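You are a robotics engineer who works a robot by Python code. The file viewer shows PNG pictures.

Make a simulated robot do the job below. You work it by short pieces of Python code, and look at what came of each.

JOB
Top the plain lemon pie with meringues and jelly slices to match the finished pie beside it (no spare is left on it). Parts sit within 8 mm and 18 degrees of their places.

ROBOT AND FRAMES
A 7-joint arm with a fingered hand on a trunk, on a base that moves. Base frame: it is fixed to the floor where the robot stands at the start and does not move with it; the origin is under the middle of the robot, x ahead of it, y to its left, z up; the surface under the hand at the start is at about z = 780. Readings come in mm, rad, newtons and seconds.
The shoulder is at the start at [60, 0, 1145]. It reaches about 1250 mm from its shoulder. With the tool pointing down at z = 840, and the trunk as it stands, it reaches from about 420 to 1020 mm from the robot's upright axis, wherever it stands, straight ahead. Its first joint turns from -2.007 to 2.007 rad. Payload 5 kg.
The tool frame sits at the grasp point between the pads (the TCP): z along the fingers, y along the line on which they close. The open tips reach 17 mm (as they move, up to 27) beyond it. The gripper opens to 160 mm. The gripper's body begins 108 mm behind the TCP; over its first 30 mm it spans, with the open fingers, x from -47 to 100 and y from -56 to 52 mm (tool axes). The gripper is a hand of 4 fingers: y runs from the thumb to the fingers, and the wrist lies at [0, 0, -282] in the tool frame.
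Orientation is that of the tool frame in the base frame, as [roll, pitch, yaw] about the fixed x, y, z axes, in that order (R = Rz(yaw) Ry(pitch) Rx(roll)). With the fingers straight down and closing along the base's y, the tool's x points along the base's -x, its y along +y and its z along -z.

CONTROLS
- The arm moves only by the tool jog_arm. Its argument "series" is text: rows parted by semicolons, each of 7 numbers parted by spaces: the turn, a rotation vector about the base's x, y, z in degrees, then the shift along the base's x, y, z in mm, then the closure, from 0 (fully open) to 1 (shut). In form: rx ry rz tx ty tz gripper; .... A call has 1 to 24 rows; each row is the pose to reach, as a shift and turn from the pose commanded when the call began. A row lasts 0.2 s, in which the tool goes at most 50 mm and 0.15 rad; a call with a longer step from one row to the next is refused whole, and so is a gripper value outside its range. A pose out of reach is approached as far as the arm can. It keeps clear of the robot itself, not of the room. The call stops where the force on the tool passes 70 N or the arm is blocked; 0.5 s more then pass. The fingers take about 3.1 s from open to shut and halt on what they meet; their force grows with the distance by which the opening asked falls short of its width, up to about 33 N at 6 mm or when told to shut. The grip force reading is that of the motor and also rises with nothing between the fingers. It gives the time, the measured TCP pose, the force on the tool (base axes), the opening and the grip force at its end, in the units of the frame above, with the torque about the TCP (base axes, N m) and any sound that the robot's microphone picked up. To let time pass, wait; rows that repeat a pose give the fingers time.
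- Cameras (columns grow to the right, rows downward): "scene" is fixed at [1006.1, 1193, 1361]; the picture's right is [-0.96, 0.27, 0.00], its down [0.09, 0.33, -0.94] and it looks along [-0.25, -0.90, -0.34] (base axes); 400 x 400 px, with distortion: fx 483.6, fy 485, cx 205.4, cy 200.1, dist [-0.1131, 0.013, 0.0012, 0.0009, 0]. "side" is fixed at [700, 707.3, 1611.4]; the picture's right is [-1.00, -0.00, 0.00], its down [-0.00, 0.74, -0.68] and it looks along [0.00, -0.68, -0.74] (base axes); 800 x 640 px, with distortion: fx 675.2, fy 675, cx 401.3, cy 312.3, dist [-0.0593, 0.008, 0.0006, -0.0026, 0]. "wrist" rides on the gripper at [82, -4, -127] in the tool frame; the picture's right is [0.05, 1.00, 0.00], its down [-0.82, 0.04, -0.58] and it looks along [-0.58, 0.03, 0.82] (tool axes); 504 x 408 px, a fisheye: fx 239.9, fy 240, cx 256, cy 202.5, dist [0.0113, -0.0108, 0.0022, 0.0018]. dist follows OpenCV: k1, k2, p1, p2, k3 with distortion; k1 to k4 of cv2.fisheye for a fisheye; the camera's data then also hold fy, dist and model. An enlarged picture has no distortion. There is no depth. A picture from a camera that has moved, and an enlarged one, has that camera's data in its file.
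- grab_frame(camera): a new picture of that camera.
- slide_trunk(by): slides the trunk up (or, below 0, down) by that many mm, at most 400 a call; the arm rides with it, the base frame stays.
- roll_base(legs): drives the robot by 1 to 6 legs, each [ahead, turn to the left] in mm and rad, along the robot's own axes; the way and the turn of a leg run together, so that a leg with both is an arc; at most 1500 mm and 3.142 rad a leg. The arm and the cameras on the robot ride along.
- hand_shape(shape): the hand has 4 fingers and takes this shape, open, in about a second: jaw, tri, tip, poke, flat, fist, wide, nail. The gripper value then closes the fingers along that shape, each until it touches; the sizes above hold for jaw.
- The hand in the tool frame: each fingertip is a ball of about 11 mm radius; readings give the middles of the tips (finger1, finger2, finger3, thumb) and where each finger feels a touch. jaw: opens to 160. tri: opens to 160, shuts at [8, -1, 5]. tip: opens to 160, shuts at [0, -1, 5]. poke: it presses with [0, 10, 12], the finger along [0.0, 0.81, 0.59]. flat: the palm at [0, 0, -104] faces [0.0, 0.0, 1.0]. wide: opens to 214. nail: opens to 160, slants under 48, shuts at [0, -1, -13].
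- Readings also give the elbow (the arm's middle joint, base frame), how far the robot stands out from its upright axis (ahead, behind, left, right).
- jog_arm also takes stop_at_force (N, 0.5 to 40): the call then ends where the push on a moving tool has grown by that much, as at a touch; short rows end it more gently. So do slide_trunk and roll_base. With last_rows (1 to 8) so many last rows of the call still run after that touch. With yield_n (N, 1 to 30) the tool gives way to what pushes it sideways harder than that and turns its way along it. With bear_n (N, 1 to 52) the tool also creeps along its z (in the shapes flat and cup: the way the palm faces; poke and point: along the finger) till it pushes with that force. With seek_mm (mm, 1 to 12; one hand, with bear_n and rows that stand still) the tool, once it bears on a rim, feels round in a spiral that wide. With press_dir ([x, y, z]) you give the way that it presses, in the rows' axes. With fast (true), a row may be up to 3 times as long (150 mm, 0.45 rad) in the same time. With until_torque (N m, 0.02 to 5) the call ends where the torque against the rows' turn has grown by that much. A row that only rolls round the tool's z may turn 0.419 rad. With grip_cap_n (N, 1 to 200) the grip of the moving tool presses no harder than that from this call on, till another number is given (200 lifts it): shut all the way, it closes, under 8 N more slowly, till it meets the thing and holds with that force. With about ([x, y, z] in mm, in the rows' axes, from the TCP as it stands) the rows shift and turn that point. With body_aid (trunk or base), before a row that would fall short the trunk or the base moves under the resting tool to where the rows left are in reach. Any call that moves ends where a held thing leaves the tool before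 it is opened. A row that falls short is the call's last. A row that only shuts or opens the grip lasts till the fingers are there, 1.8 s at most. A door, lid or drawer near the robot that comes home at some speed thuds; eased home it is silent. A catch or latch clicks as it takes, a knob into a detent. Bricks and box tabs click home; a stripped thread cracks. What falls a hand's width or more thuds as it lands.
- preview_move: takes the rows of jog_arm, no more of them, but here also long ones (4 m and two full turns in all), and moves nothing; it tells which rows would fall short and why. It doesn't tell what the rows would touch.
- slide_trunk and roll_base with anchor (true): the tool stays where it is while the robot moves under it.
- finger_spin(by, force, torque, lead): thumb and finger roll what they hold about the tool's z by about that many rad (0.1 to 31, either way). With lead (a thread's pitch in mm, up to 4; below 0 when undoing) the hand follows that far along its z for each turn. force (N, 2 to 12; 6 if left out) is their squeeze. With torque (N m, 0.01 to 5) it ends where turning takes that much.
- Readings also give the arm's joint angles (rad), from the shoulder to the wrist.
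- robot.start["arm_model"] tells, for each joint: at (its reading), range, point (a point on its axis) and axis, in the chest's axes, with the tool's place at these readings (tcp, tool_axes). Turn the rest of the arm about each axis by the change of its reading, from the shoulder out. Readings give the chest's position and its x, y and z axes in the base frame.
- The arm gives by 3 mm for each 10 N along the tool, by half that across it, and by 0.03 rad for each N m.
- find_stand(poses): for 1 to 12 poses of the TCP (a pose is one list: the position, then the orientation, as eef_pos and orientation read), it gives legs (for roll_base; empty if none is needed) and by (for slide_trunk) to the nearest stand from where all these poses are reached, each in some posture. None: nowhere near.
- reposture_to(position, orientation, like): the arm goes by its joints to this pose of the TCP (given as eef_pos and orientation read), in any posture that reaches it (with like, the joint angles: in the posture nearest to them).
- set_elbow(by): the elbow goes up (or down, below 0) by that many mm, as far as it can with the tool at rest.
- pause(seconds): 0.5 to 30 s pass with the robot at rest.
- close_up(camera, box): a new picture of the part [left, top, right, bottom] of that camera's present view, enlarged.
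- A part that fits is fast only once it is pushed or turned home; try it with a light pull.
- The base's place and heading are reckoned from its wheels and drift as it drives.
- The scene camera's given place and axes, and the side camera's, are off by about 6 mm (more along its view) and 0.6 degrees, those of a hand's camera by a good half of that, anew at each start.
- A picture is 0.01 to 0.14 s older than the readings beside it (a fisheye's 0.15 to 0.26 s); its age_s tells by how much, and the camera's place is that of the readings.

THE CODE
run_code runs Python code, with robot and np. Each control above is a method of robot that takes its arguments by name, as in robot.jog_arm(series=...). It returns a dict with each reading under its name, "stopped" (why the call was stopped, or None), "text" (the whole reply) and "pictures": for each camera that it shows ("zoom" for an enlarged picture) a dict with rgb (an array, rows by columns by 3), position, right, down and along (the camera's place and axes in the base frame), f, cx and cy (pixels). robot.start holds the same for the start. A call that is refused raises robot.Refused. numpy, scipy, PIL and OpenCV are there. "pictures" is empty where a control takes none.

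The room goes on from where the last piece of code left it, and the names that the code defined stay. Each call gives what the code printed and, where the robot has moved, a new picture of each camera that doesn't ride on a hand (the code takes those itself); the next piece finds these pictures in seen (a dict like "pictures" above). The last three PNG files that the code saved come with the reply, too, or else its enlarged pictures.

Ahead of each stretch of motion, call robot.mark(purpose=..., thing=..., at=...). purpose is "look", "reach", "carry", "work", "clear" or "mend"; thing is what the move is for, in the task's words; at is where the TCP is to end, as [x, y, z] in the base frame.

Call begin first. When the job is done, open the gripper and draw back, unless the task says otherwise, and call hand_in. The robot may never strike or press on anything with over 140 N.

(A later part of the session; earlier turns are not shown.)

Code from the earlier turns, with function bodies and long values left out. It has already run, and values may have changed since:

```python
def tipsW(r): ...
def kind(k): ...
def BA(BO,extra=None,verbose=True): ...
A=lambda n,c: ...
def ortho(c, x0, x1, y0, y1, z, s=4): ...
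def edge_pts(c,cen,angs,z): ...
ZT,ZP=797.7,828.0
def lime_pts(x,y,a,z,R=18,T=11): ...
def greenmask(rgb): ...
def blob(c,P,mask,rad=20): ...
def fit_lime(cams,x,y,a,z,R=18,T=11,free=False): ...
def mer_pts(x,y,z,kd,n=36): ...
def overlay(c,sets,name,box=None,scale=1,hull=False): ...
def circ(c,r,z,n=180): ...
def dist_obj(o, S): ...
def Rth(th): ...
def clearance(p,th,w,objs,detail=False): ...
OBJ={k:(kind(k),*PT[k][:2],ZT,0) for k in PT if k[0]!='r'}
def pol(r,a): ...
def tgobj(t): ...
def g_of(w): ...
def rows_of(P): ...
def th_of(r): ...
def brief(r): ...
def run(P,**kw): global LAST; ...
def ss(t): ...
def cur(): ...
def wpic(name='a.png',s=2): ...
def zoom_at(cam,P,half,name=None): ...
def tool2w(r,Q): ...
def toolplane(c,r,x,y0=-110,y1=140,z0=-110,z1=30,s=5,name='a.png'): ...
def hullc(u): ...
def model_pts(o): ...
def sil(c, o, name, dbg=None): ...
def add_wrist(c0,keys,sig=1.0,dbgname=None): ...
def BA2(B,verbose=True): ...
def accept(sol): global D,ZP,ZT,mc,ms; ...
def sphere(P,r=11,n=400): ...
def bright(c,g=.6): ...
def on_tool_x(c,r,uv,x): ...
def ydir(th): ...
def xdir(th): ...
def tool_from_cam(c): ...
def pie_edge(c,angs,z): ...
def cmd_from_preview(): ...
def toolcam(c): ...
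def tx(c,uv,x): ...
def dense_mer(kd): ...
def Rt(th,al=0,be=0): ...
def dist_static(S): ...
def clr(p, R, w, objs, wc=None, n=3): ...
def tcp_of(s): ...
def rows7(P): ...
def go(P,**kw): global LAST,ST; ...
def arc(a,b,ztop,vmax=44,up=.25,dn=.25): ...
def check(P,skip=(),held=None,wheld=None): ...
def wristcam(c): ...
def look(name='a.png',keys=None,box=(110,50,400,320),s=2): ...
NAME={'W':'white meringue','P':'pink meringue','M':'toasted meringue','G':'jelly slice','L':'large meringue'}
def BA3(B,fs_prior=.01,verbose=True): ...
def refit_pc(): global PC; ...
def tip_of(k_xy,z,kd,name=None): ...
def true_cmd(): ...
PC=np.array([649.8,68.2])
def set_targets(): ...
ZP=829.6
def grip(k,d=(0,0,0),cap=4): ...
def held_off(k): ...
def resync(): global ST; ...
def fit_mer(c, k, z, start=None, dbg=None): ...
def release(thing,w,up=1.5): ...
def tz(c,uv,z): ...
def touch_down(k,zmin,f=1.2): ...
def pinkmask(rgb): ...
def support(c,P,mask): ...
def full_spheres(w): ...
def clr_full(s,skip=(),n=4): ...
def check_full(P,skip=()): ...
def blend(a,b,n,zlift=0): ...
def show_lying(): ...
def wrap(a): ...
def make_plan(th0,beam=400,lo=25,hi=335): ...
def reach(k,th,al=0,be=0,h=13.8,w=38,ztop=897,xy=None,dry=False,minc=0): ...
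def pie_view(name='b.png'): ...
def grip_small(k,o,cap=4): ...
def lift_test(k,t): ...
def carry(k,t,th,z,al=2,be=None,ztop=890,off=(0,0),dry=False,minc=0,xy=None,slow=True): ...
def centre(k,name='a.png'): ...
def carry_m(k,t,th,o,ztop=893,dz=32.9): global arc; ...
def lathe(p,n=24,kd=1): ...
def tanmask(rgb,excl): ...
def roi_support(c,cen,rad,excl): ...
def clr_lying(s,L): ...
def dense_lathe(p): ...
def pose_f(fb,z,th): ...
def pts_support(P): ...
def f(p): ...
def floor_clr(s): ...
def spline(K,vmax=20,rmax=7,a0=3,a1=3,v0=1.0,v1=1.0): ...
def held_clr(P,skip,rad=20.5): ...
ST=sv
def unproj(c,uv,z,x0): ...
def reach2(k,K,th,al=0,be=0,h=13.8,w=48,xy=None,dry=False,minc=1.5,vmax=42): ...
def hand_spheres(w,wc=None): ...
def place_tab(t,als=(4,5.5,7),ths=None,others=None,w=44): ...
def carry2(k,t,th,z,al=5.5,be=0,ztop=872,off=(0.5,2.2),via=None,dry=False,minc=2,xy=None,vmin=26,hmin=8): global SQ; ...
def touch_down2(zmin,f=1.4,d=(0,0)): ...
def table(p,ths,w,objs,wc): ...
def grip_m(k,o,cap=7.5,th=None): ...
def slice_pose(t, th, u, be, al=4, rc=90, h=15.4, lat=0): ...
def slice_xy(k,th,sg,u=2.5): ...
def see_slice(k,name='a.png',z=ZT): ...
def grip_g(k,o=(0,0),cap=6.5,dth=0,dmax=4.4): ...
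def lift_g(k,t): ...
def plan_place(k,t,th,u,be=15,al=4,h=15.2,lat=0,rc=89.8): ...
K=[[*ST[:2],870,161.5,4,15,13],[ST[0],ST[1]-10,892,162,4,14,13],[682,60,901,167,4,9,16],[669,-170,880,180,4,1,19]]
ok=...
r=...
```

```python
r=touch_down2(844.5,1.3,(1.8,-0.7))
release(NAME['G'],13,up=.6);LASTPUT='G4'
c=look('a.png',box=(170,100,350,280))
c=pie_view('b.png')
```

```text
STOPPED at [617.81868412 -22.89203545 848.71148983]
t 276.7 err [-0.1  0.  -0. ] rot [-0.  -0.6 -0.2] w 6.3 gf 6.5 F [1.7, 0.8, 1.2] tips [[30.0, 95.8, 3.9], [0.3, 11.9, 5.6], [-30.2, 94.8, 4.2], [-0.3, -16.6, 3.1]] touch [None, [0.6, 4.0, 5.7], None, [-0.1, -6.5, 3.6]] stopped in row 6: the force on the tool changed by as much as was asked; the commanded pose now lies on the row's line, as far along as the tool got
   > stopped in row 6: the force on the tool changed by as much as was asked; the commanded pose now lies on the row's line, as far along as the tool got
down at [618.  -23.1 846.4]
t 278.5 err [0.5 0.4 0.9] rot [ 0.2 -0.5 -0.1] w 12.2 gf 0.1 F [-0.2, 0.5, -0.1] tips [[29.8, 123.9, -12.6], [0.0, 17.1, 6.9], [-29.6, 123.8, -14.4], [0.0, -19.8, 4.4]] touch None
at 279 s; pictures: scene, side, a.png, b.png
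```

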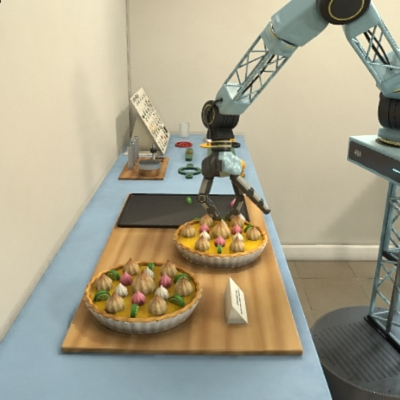

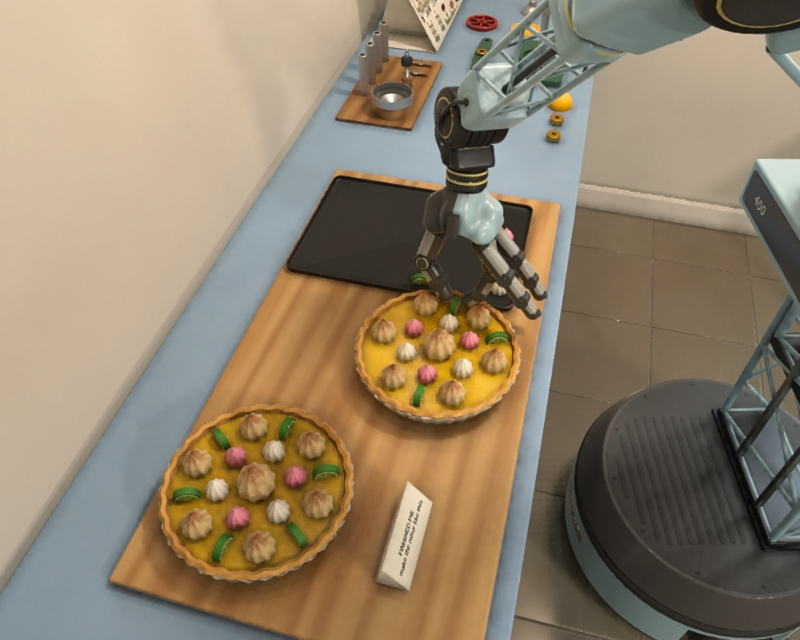

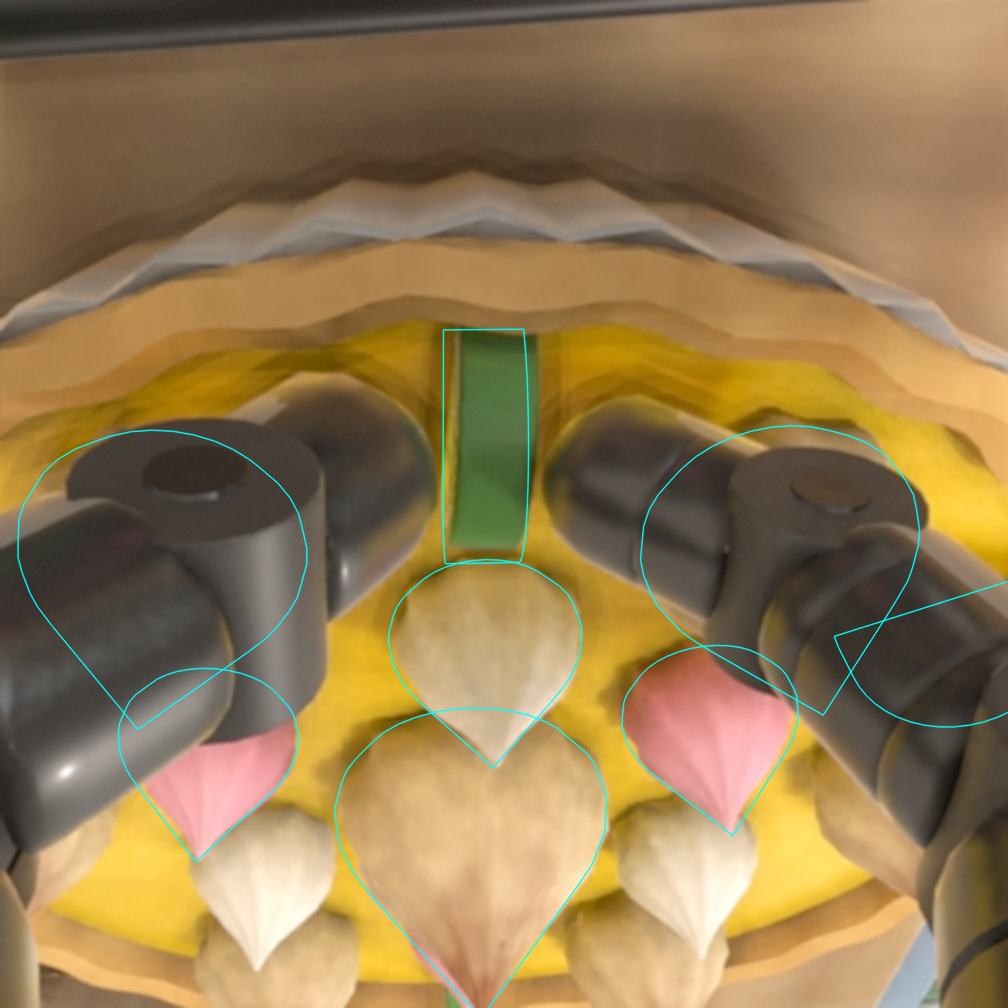

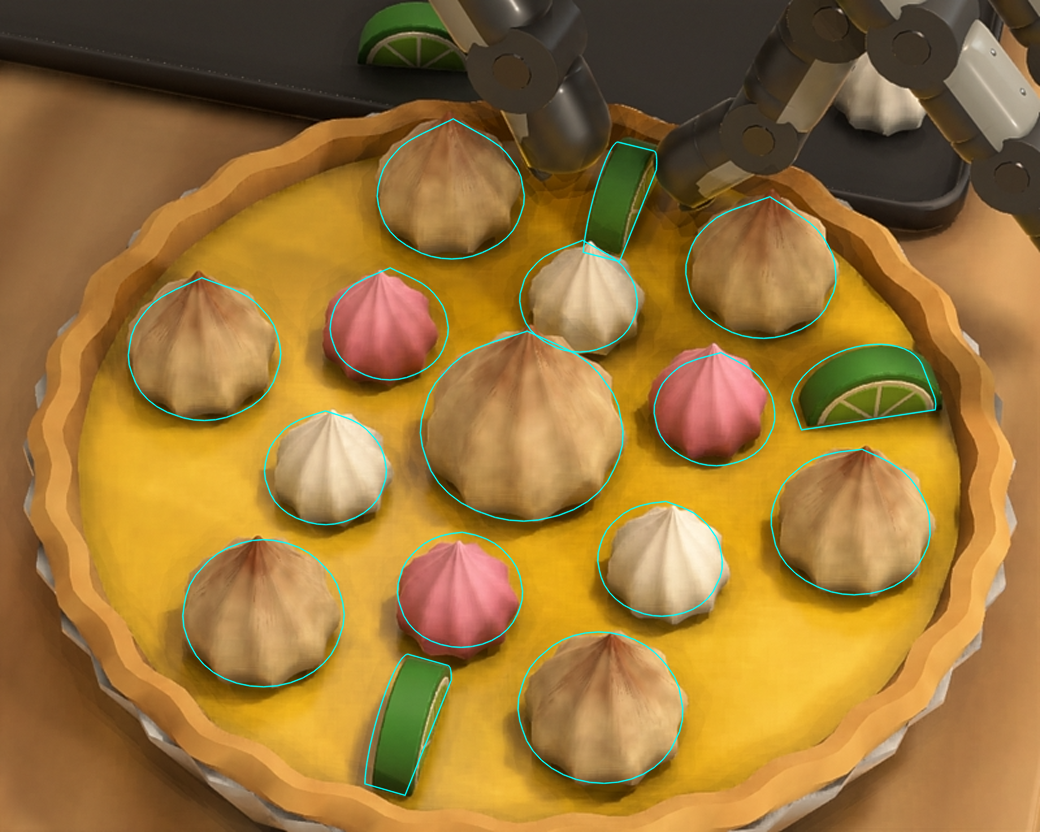

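```python
SQ=False
K=[[*ST[:2],866,159,4,-15,13],[ST[0]-1,ST[1]-16,882,160,4,-14,13],[612,-120,883,166,4,-8,17],[604,-270,868,175,4,-1,19]]
r=reach2('G3',K,177,al=4,h=17.5,w=19,xy=slice_xy('G3',177,1,2.8),minc=.3,vmax=44)
if r: p,c=see_slice('G3')
```

```text
rows 15 least clearance (1.0, 'G4', 0, 0)
whole hand (17.3, 'static', 0)
t 281.8 err [-1.2 -1.  -0.4] rot [ 0.3 -0.5  0.3] w 19.3 gf 0.1 F [-0.1, -1.2, -0.5] tips [[30.5, 124.2, -14.3], [0.0, 19.6, 6.7], [-29.9, 121.7, -11.7], [0.5, -22.0, 4.1]] touch None 
joints [-0.15, 1.042, -0.944, 1.852, -2.101, -0.915, -1.271] elbow [504.2, 31.9, 1376.1]
G3 [ 604.1 -324.1   85.5] 0.61 in tool x,y 3.7 -1.3 turn -1.5
at 282 s; pictures: scene, side, a.png
```

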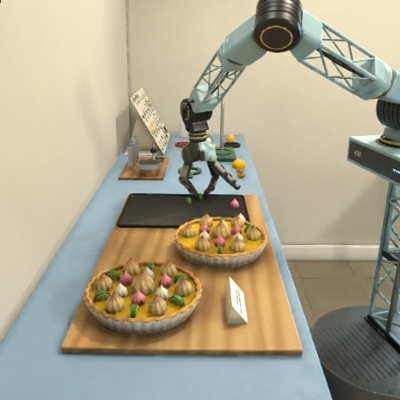

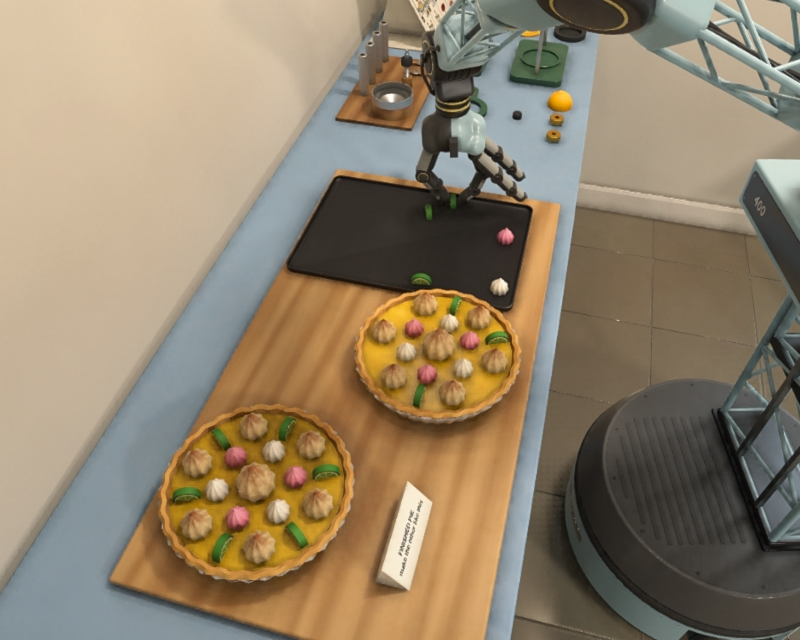

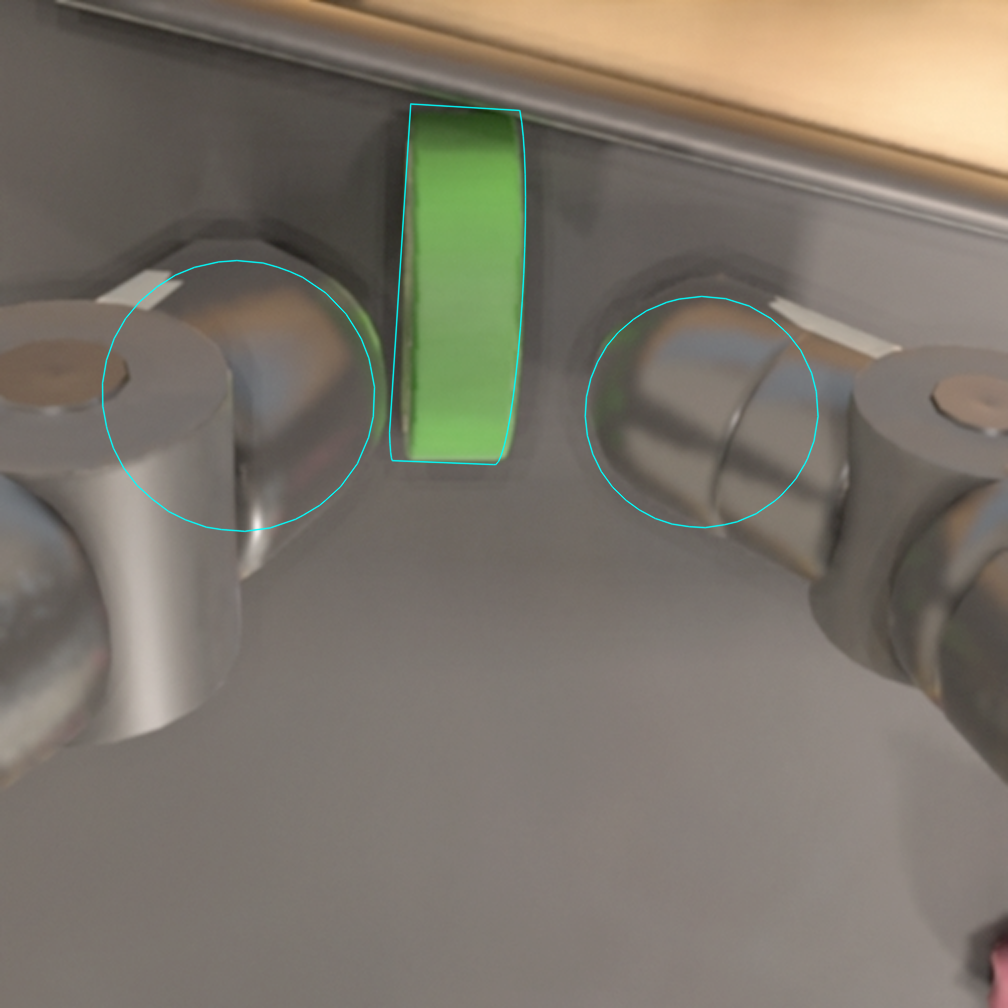

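```python
ok=grip_g('G3',(-.6,-2.1),6.5,dth=-.5,dmax=5.3)
if ok: ok=lift_g('G3','g2')
p,c=see_slice('G3','b.png',z=ZT+5)
if ok:
    SQ=True
    s=plan_place('G3','g2',221.8,2.2,lat=-.3,rc=88.3)
    r=carry2('G3','g2',s[3],s[2]+5,al=4,be=s[5],ztop=897,off=(0,0),xy=s[:2],via=[(580,-70,892),(574,60,898)],minc=5)
    c=look('a.png',box=(170,100,350,280))
```

```text
STOPPED at [ 605.18245553 -320.63121309  812.9308628 ]
t 283.6 err [-0.1 -0.  -0. ] rot [ 0.2 -0.5  0.5] w 19.2 gf 0.1 F [0.3, -0.3, -0.1] tips [[30.5, 124.2, -14.3], [0.0, 19.6, 6.7], [-29.9, 121.7, -11.7], [0.5, -22.0, 4.1]] touch [None, None, None, [6.5, -24.5, 19.2]] stopped in row 6: the force on the tool changed by as much as was asked; the commanded pose now lies on the row's line, as far along as the tool got
   > stopped in row 6: the force on the tool changed by as much as was asked; the commanded pose now lies on the row's line, as far along as the tool got
t 285.1 err [ 0.1 -0.7  0.1] rot [ 0.2 -0.5  0.5] w 5.6 gf 6.1 F [-0.28, 0.09, -0.09] tips [[29.9, 111.4, -4.5], [0.1, 12.8, 5.7], [-29.6, 110.4, -3.6], [0.0, -15.7, 3.8]] touch [None, [-0.3, 3.9, 6.1], None, [0.4, -6.3, 5.3]] 
[ 605.  -320.   812.7] height 14.3
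held
t 286.2 err [-1.1  1.4 -0.2] rot [ 0.2 -0.5  0.5] w 6.2 gf 6.8 F [0.0, 0.4, 0.2] tips [[30.7, 99.4, 3.1], [0.1, 12.8, 5.7], [-29.6, 94.9, 4.2], [0.0, -15.7, 3.8]] touch [None, [0.3, 4.0, 6.2], None, [-0.4, -5.5, 5.2]] 
G3 [ 604.  -322.1   88.3] 0.6 in tool x,y 2.2 0.9 turn 1.8
[588.5 140.7 848.3 221.8   4.   15.   13. ] 1 [(2.3, 'M6', 6), (3.7, 'M1', 1), (7.0, 'static', 6), (11.2, 'G5', 24)] [(2.7, 'M6', 6), (3.9, 'M1', 1)] nail 1.8
rows 24 least clearance (6.4, 'M6', 6, 23)
speed 30.0 held part clears by (13.4, 'M1')
t 291.4 err [ 1.3 -0.6 -0.8] rot [ 0.3 -0.2 -0. ] w 6.3 gf 6.3 F [0.0, 0.3, 0.3] tips [[30.7, 99.4, 3.1], [0.1, 12.8, 5.7], [-29.6, 94.9, 4.2], [0.0, -15.7, 3.8]] touch [None, [0.0, 3.5, 5.7], None, [0.6, -5.3, 5.3]]
at 291 s; pictures: scene, side, b.png, a.png
```

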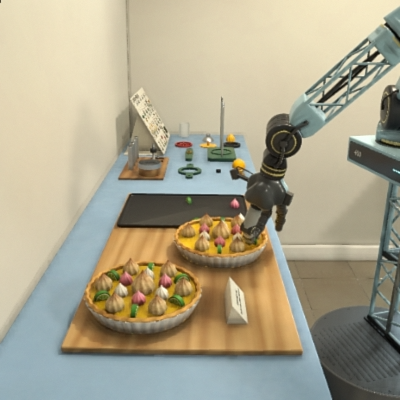

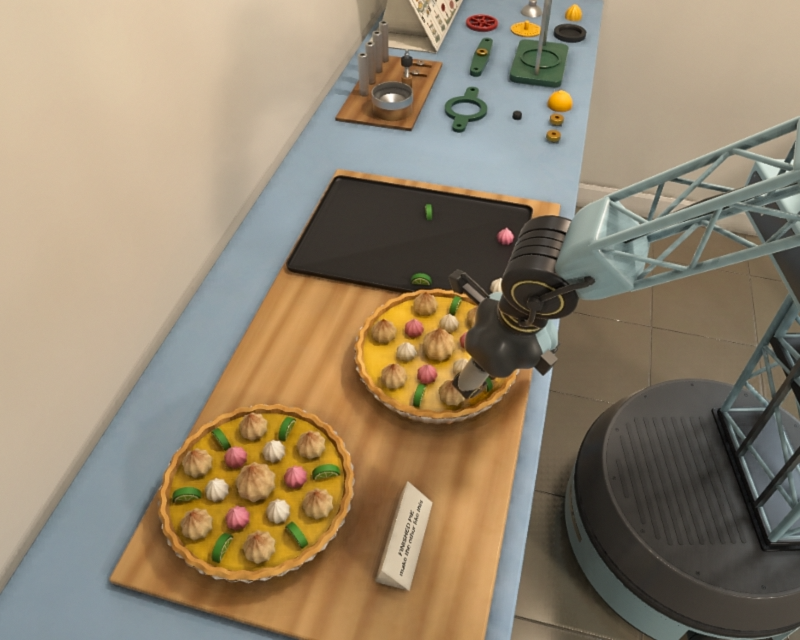

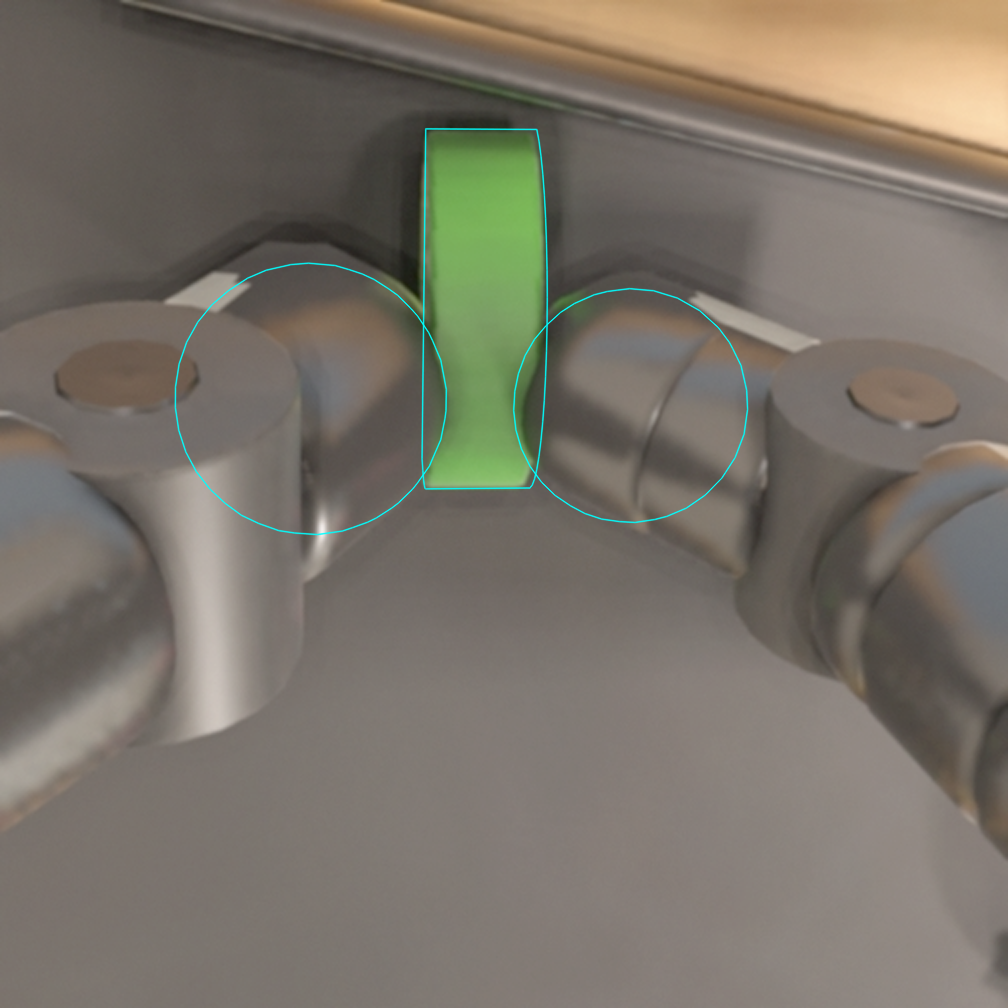

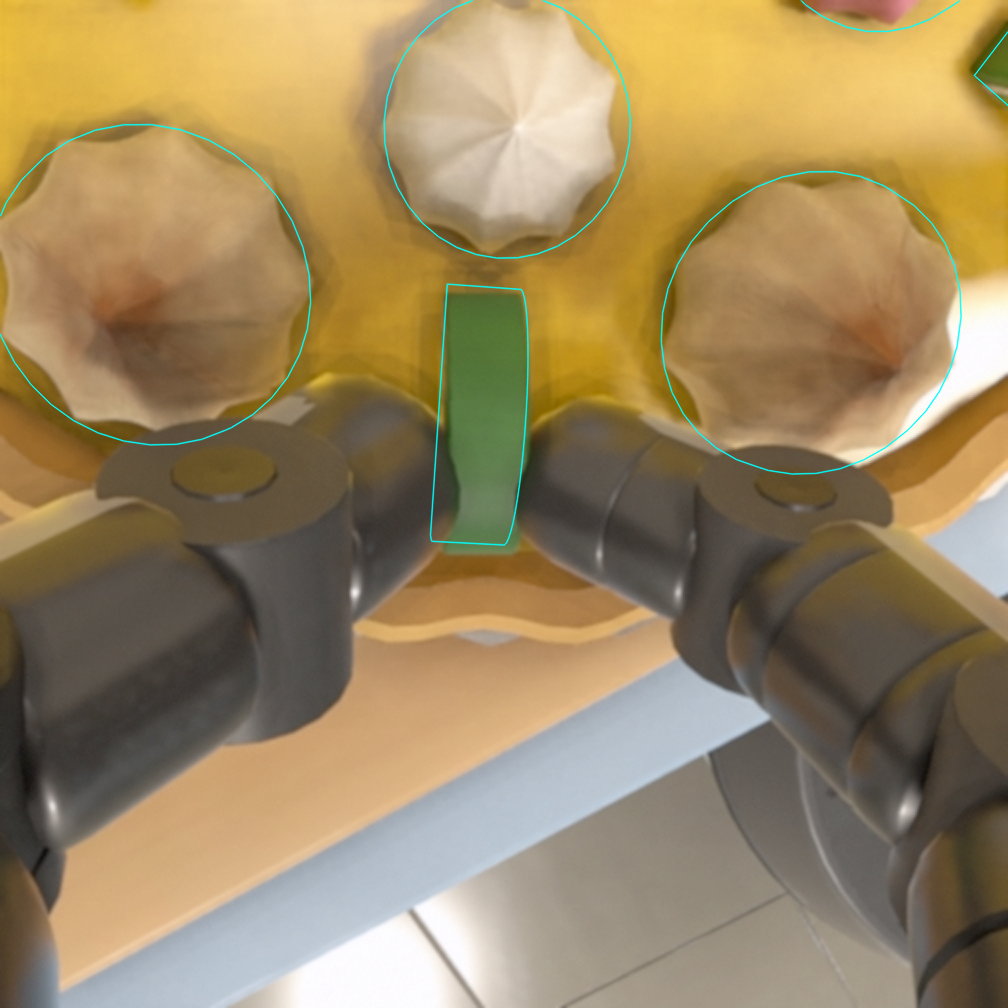

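```python
r=touch_down2(845,1.3,(-.4,0.5))
release(NAME['G'],13,up=.6);LASTPUT='G3'
c=look('a.png',box=(170,100,350,280))
```

```text
STOPPED at [588.62251871 140.95301314 847.50323307]
t 293.1 err [-0. -0. -0.] rot [ 0.3 -0.2 -0. ] w 6.1 gf 6.6 F [0.1, -0.8, 1.5] tips [[30.7, 99.4, 3.1], [0.1, 12.8, 5.7], [-29.6, 94.9, 4.2], [0.0, -15.7, 3.8]] touch [None, [-0.1, 3.8, 6.0], None, [0.4, -6.0, 5.4]] stopped in row 6: the force on the tool changed by as much as was asked; the commanded pose now lies on the row's line, as far along as the tool got
   > stopped in row 6: the force on the tool changed by as much as was asked; the commanded pose now lies on the row's line, as far along as the tool got
down at [588.2 140.9 847.5]
t 295.0 err [ 0.4  0.4 -0.1] rot [ 0.3 -0.2 -0. ] w 12.3 gf 0.1 F [0.1, 0.0, -0.2] tips [[29.5, 116.6, -7.8], [-0.4, 16.9, 6.9], [-29.8, 125.0, -15.1], [0.6, -19.9, 3.9]] touch None
at 295 s; pictures: scene, side, a.png
```

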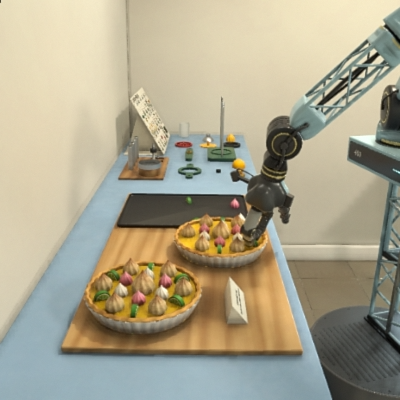

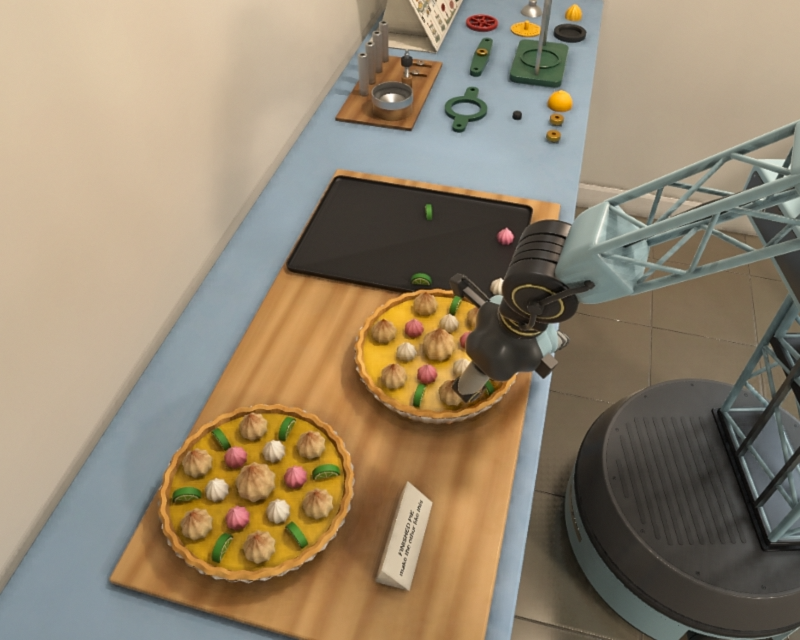

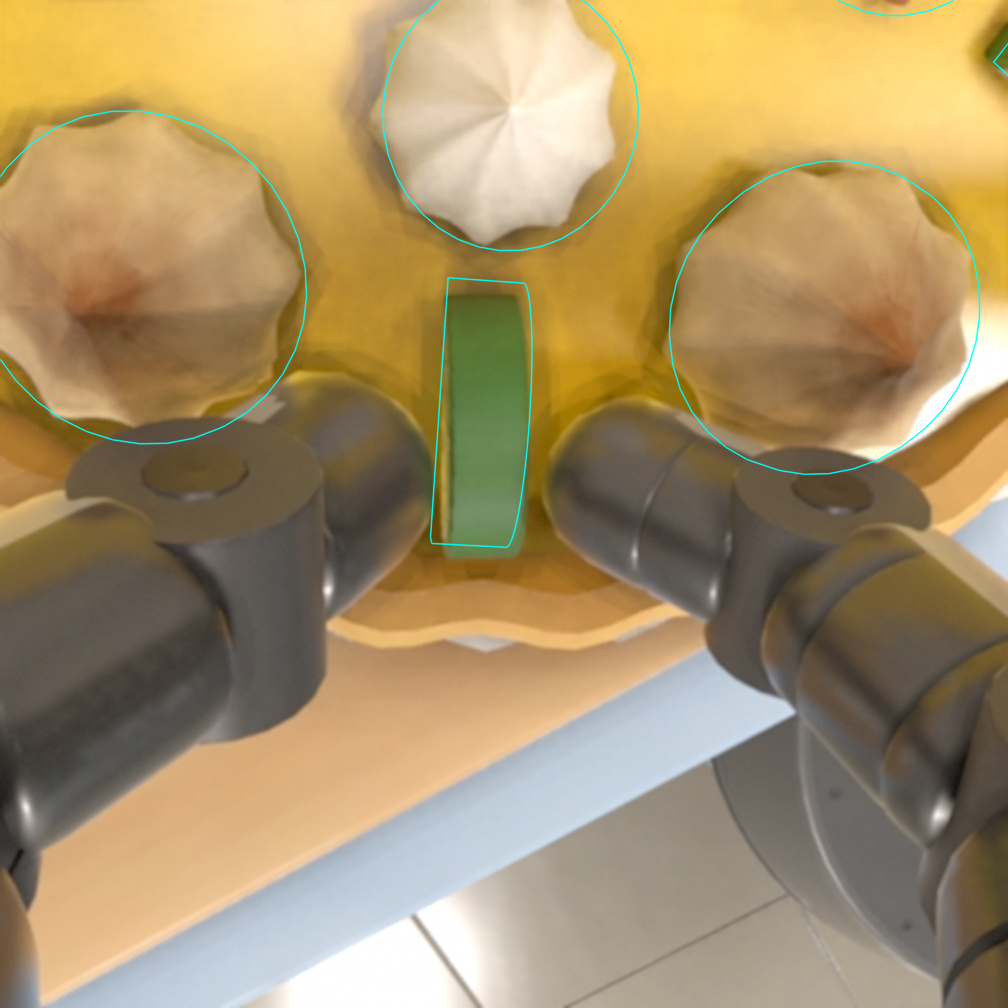

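```python
OBJ['G3']=('G',*(PC+92*ydir(130.8)),ZP,133)
SQ=False
K=[[*ST[:2],870,221.8,4,15,13],[ST[0]-1,ST[1]-10,891,221,4,14,13],[594,40,900,210,4,10,16],[640,-230,878,185,4,1.5,19]]
r=reach2('G2',K,181,al=4,h=17.5,w=19,xy=slice_xy('G2',181,-1,2.2),minc=.3,vmax=44)
if r: p,c=see_slice('G2')
c=pie_view('b.png')
```

```text
rows 19 least clearance (0.9, 'G3', 0, 0)
whole hand (19.4, 'M1', 0)
t 299.1 err [-1.1  0.7 -0. ] rot [ 0.2 -0.4 -0.1] w 17.3 gf 0.1 F [0.0, 0.0, 0.6] tips [[31.0, 118.5, -10.2], [0.0, 19.8, 6.7], [-29.8, 125.0, -15.1], [0.1, -21.8, 4.9]] touch None 
joints [-0.19, 1.066, -0.932, 1.766, -2.135, -0.944, -1.21] elbow [509.2, 51.3, 1367.2]
G2 [ 650.3 -292.9   92. ] 0.49 in tool x,y -1.5 0.6 turn 1.0
at 299 s; pictures: scene, side, a.png, b.png
```

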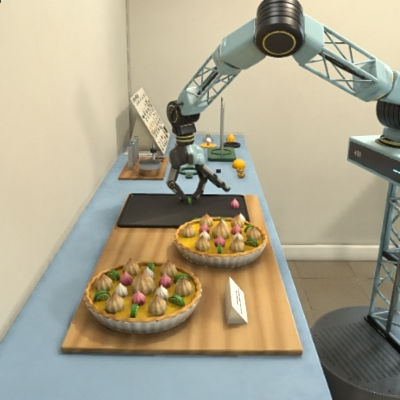

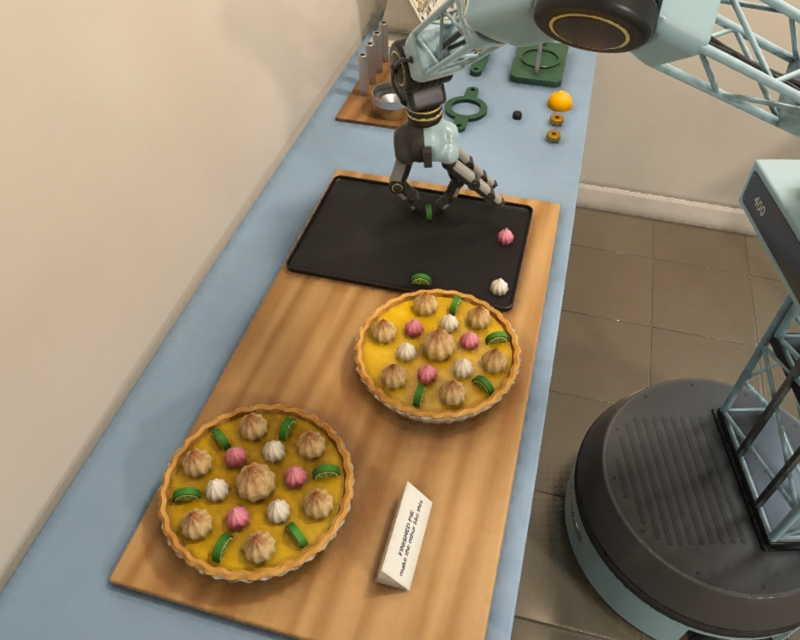

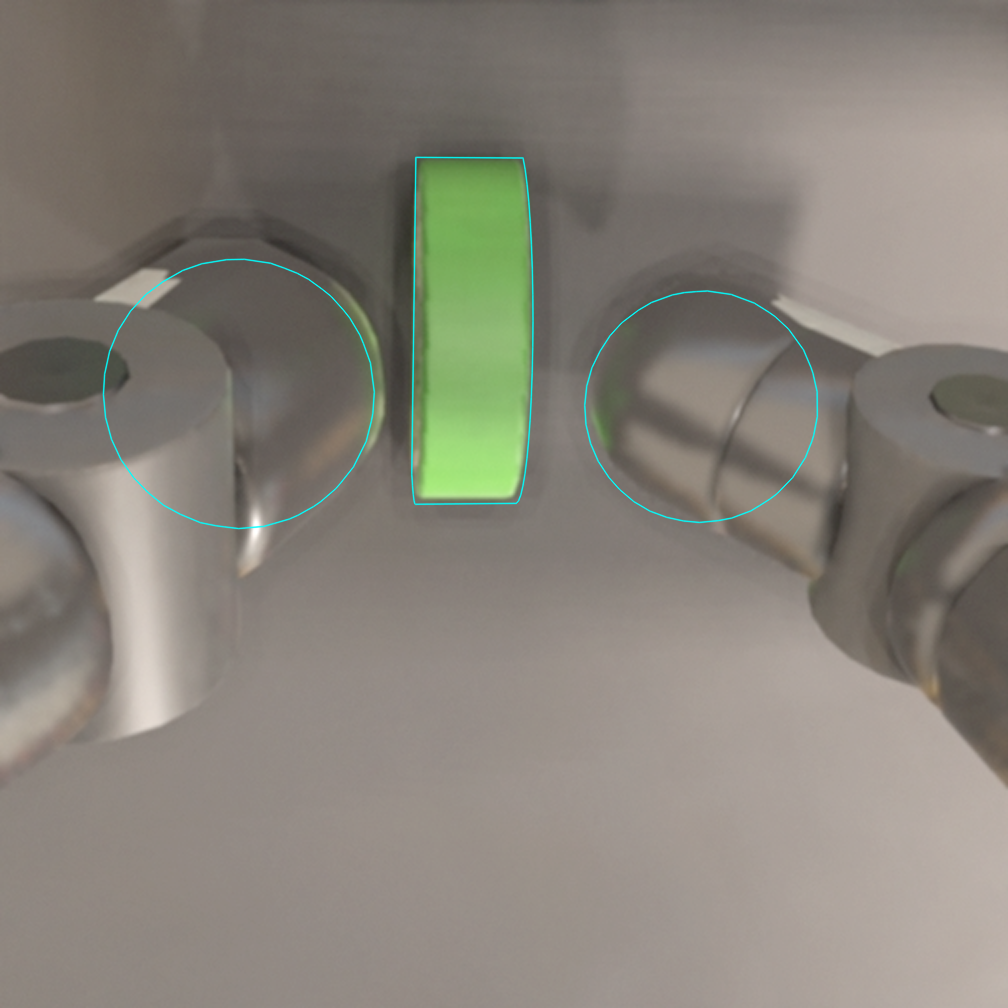

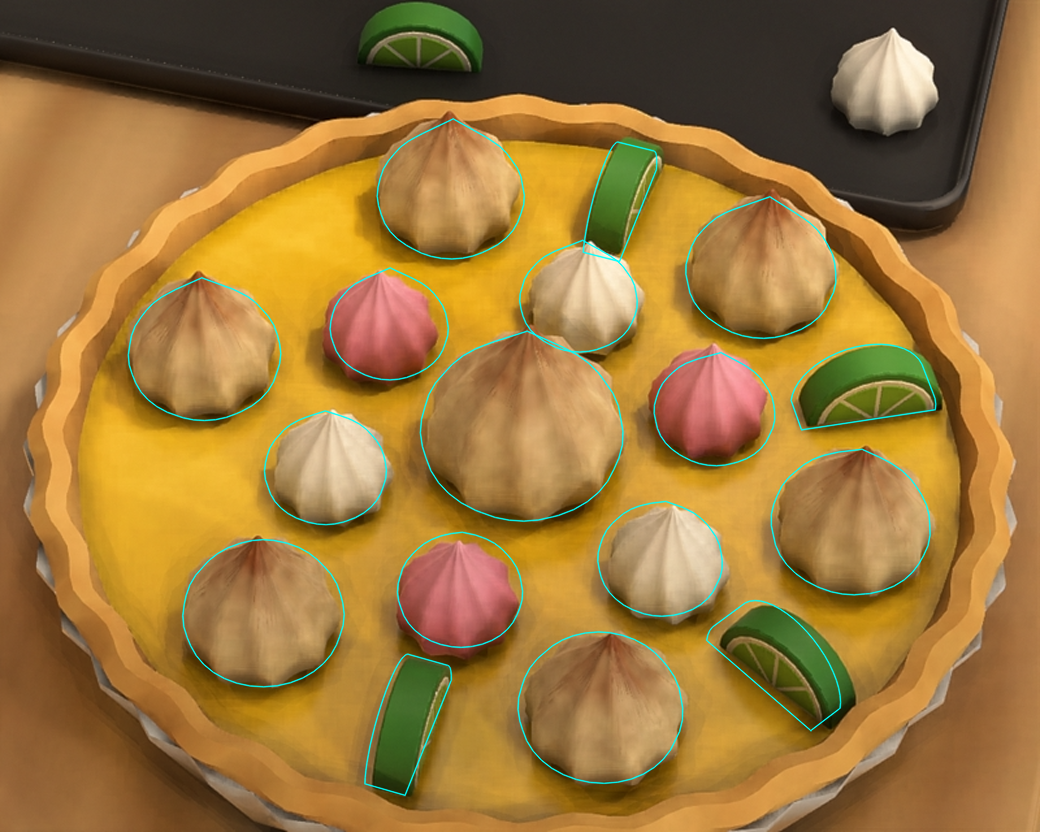

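```python
ok=grip_g('G2',(-.7,-1.1),6.5,dth=.8,dmax=5.3)
if ok: ok=lift_g('G2','g5')
p,c=see_slice('G2','b.png',z=ZT+5)
if ok:
    SQ=True
    s=plan_place('G2','g5',219.5,2.6,lat=-.8,rc=88.5)
    r=carry2('G2','g5',s[3],s[2]+5,al=4,be=s[5],ztop=886,off=(0,0),xy=s[:2],via=[(700,-100,884)],minc=5)
    c=look('a.png',box=(170,100,350,280))
```

```text
STOPPED at [ 650.66026981 -292.54450544  812.82697409]
t 300.7 err [-0. -0. -0.] rot [ 0.2 -0.3  0.3] w 17.4 gf 0.1 F [-0.3, -0.6, 0.7] tips [[31.0, 118.5, -10.2], [0.0, 19.8, 6.7], [-29.8, 125.0, -15.1], [0.1, -21.8, 4.9]] touch [None, None, None, [3.4, -24.4, 19.2]] stopped in row 5: the force on the tool changed by as much as was asked; the commanded pose now lies on the row's line, as far along as the tool got
   > stopped in row 5: the force on the tool changed by as much as was asked; the commanded pose now lies on the row's line, as far along as the tool got
t 302.2 err [-1.2  1.1 -0.6] rot [ 0.2 -0.3  0.3] w 4.0 gf 6.4 F [-0.05, -0.16, 0.41] tips [[29.4, 108.0, -1.5], [0.0, 13.2, 6.6], [-29.5, 110.1, -2.4], [0.6, -16.3, 3.9]] touch [None, [-0.5, 4.9, 6.2], None, [0.2, -5.8, 5.7]] 
[ 651.9 -293.8  813.3] height 14.9
NOT HELD
G2 [ 650.9 -294.9   93.5] 0.75 in tool x,y 1.1 1.0 turn 1.7
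at 302 s; pictures: scene, side, b.png
```

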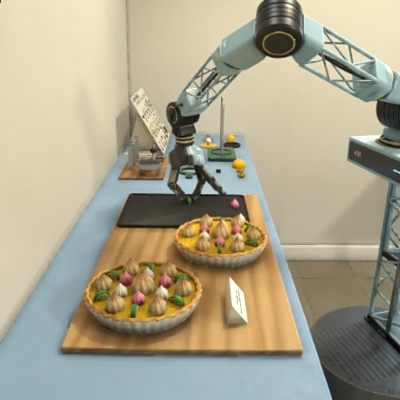

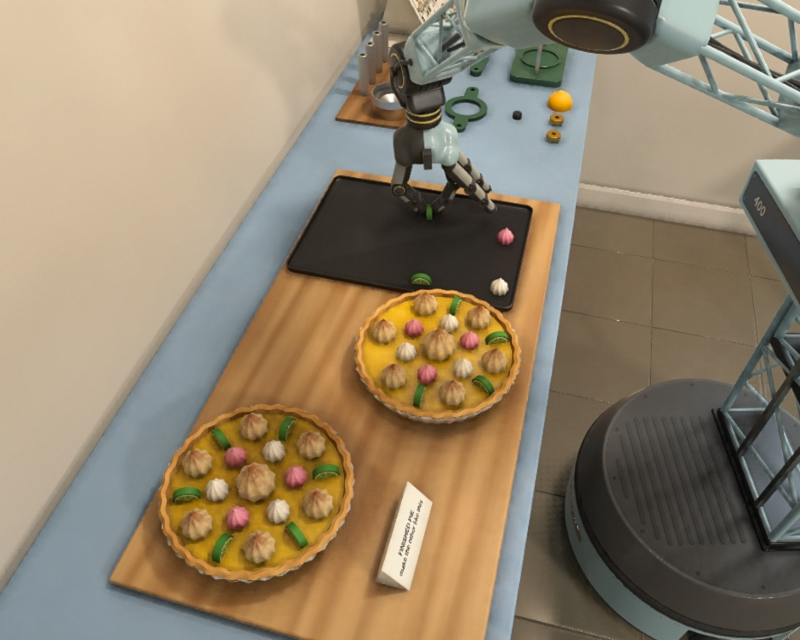

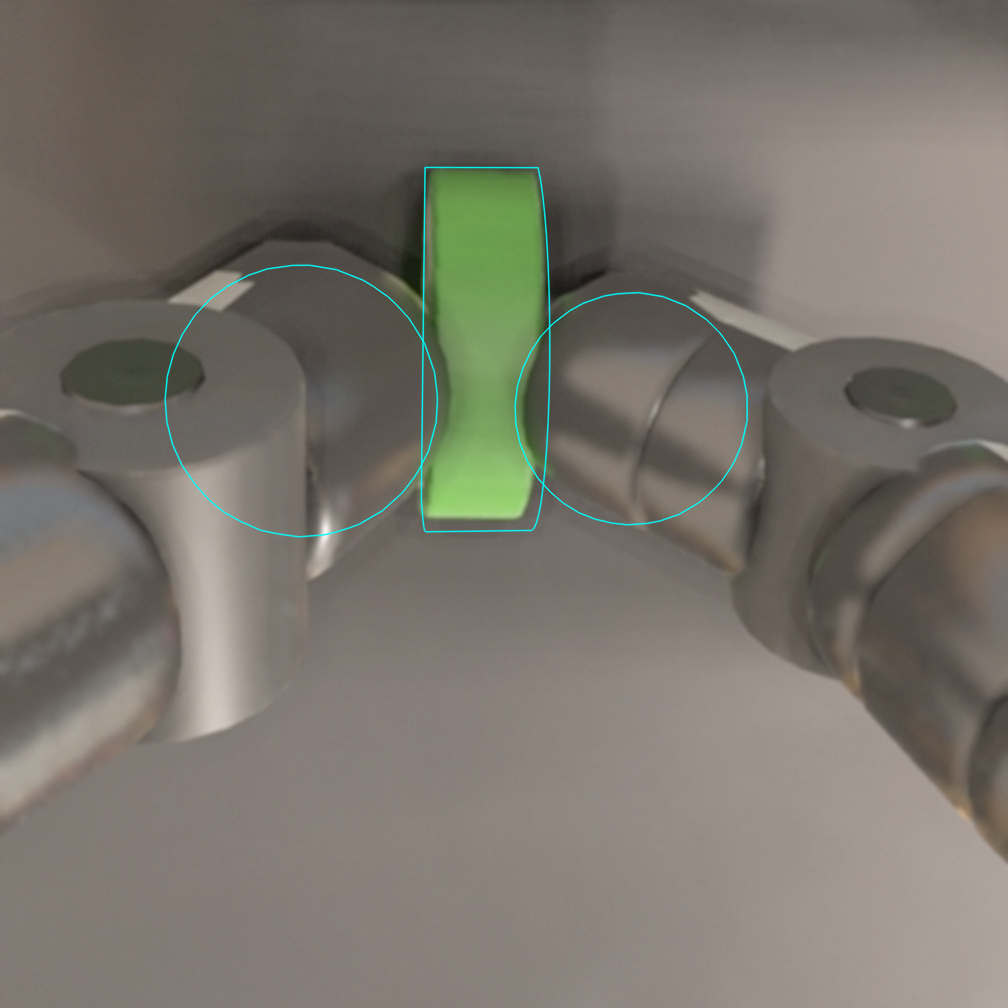

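```python
ok=lift_g('G2','g5')
p,c=see_slice('G2','b.png',z=ZT+5)
if ok:
    SQ=True
    s=plan_place('G2','g5',219.5,2.6,lat=-.8,rc=88.5)
    r=carry2('G2','g5',s[3],s[2]+5,al=4,be=s[5],ztop=886,off=(0,0),xy=s[:2],via=[(700,-100,884)],minc=5)
    c=look('a.png',box=(170,100,350,280))
```

```text
t 303.4 err [ 0.3 -1.4 -0.6] rot [ 0.2 -0.3  0.3] w 3.8 gf 6.5 F [0.1, 0.0, 0.4] tips [[30.6, 104.0, 1.0], [0.0, 13.2, 6.6], [-30.0, 108.3, -2.2], [0.6, -16.3, 3.9]] touch [None, [0.1, 4.6, 6.3], None, [0.3, -4.8, 4.6]] 
G2 [ 650.7 -292.9   92.7] 0.46 in tool x,y -0.9 1.2 turn 0.9
[712.1  -4.2 848.2 219.5   4.  -15.   13. ] -1 [(3.0, 'M2', 6), (3.7, 'M3', 1), (6.5, 'static', 6), (12.7, 'G4', 27)] [(3.4, 'M2', 6), (4.0, 'M3', 1)] nail 1.7
rows 19 least clearance (7.8, 'M2', 6, 18)
speed 26.0 held part clears by (17.9, 'M3')
t 307.5 err [ 0.2  0.1 -0.1] rot [ 0.2 -0.3  0.1] w 3.8 gf 6.5 F [-0.6, 0.4, -0.3] tips [[30.6, 104.0, 1.0], [0.0, 13.2, 6.6], [-30.0, 108.3, -2.2], [0.6, -16.3, 3.9]] touch [None, [-0.2, 5.7, 5.9], None, [-0.3, -5.3, 4.8]]
at 308 s; pictures: scene, side, b.png, a.png
```

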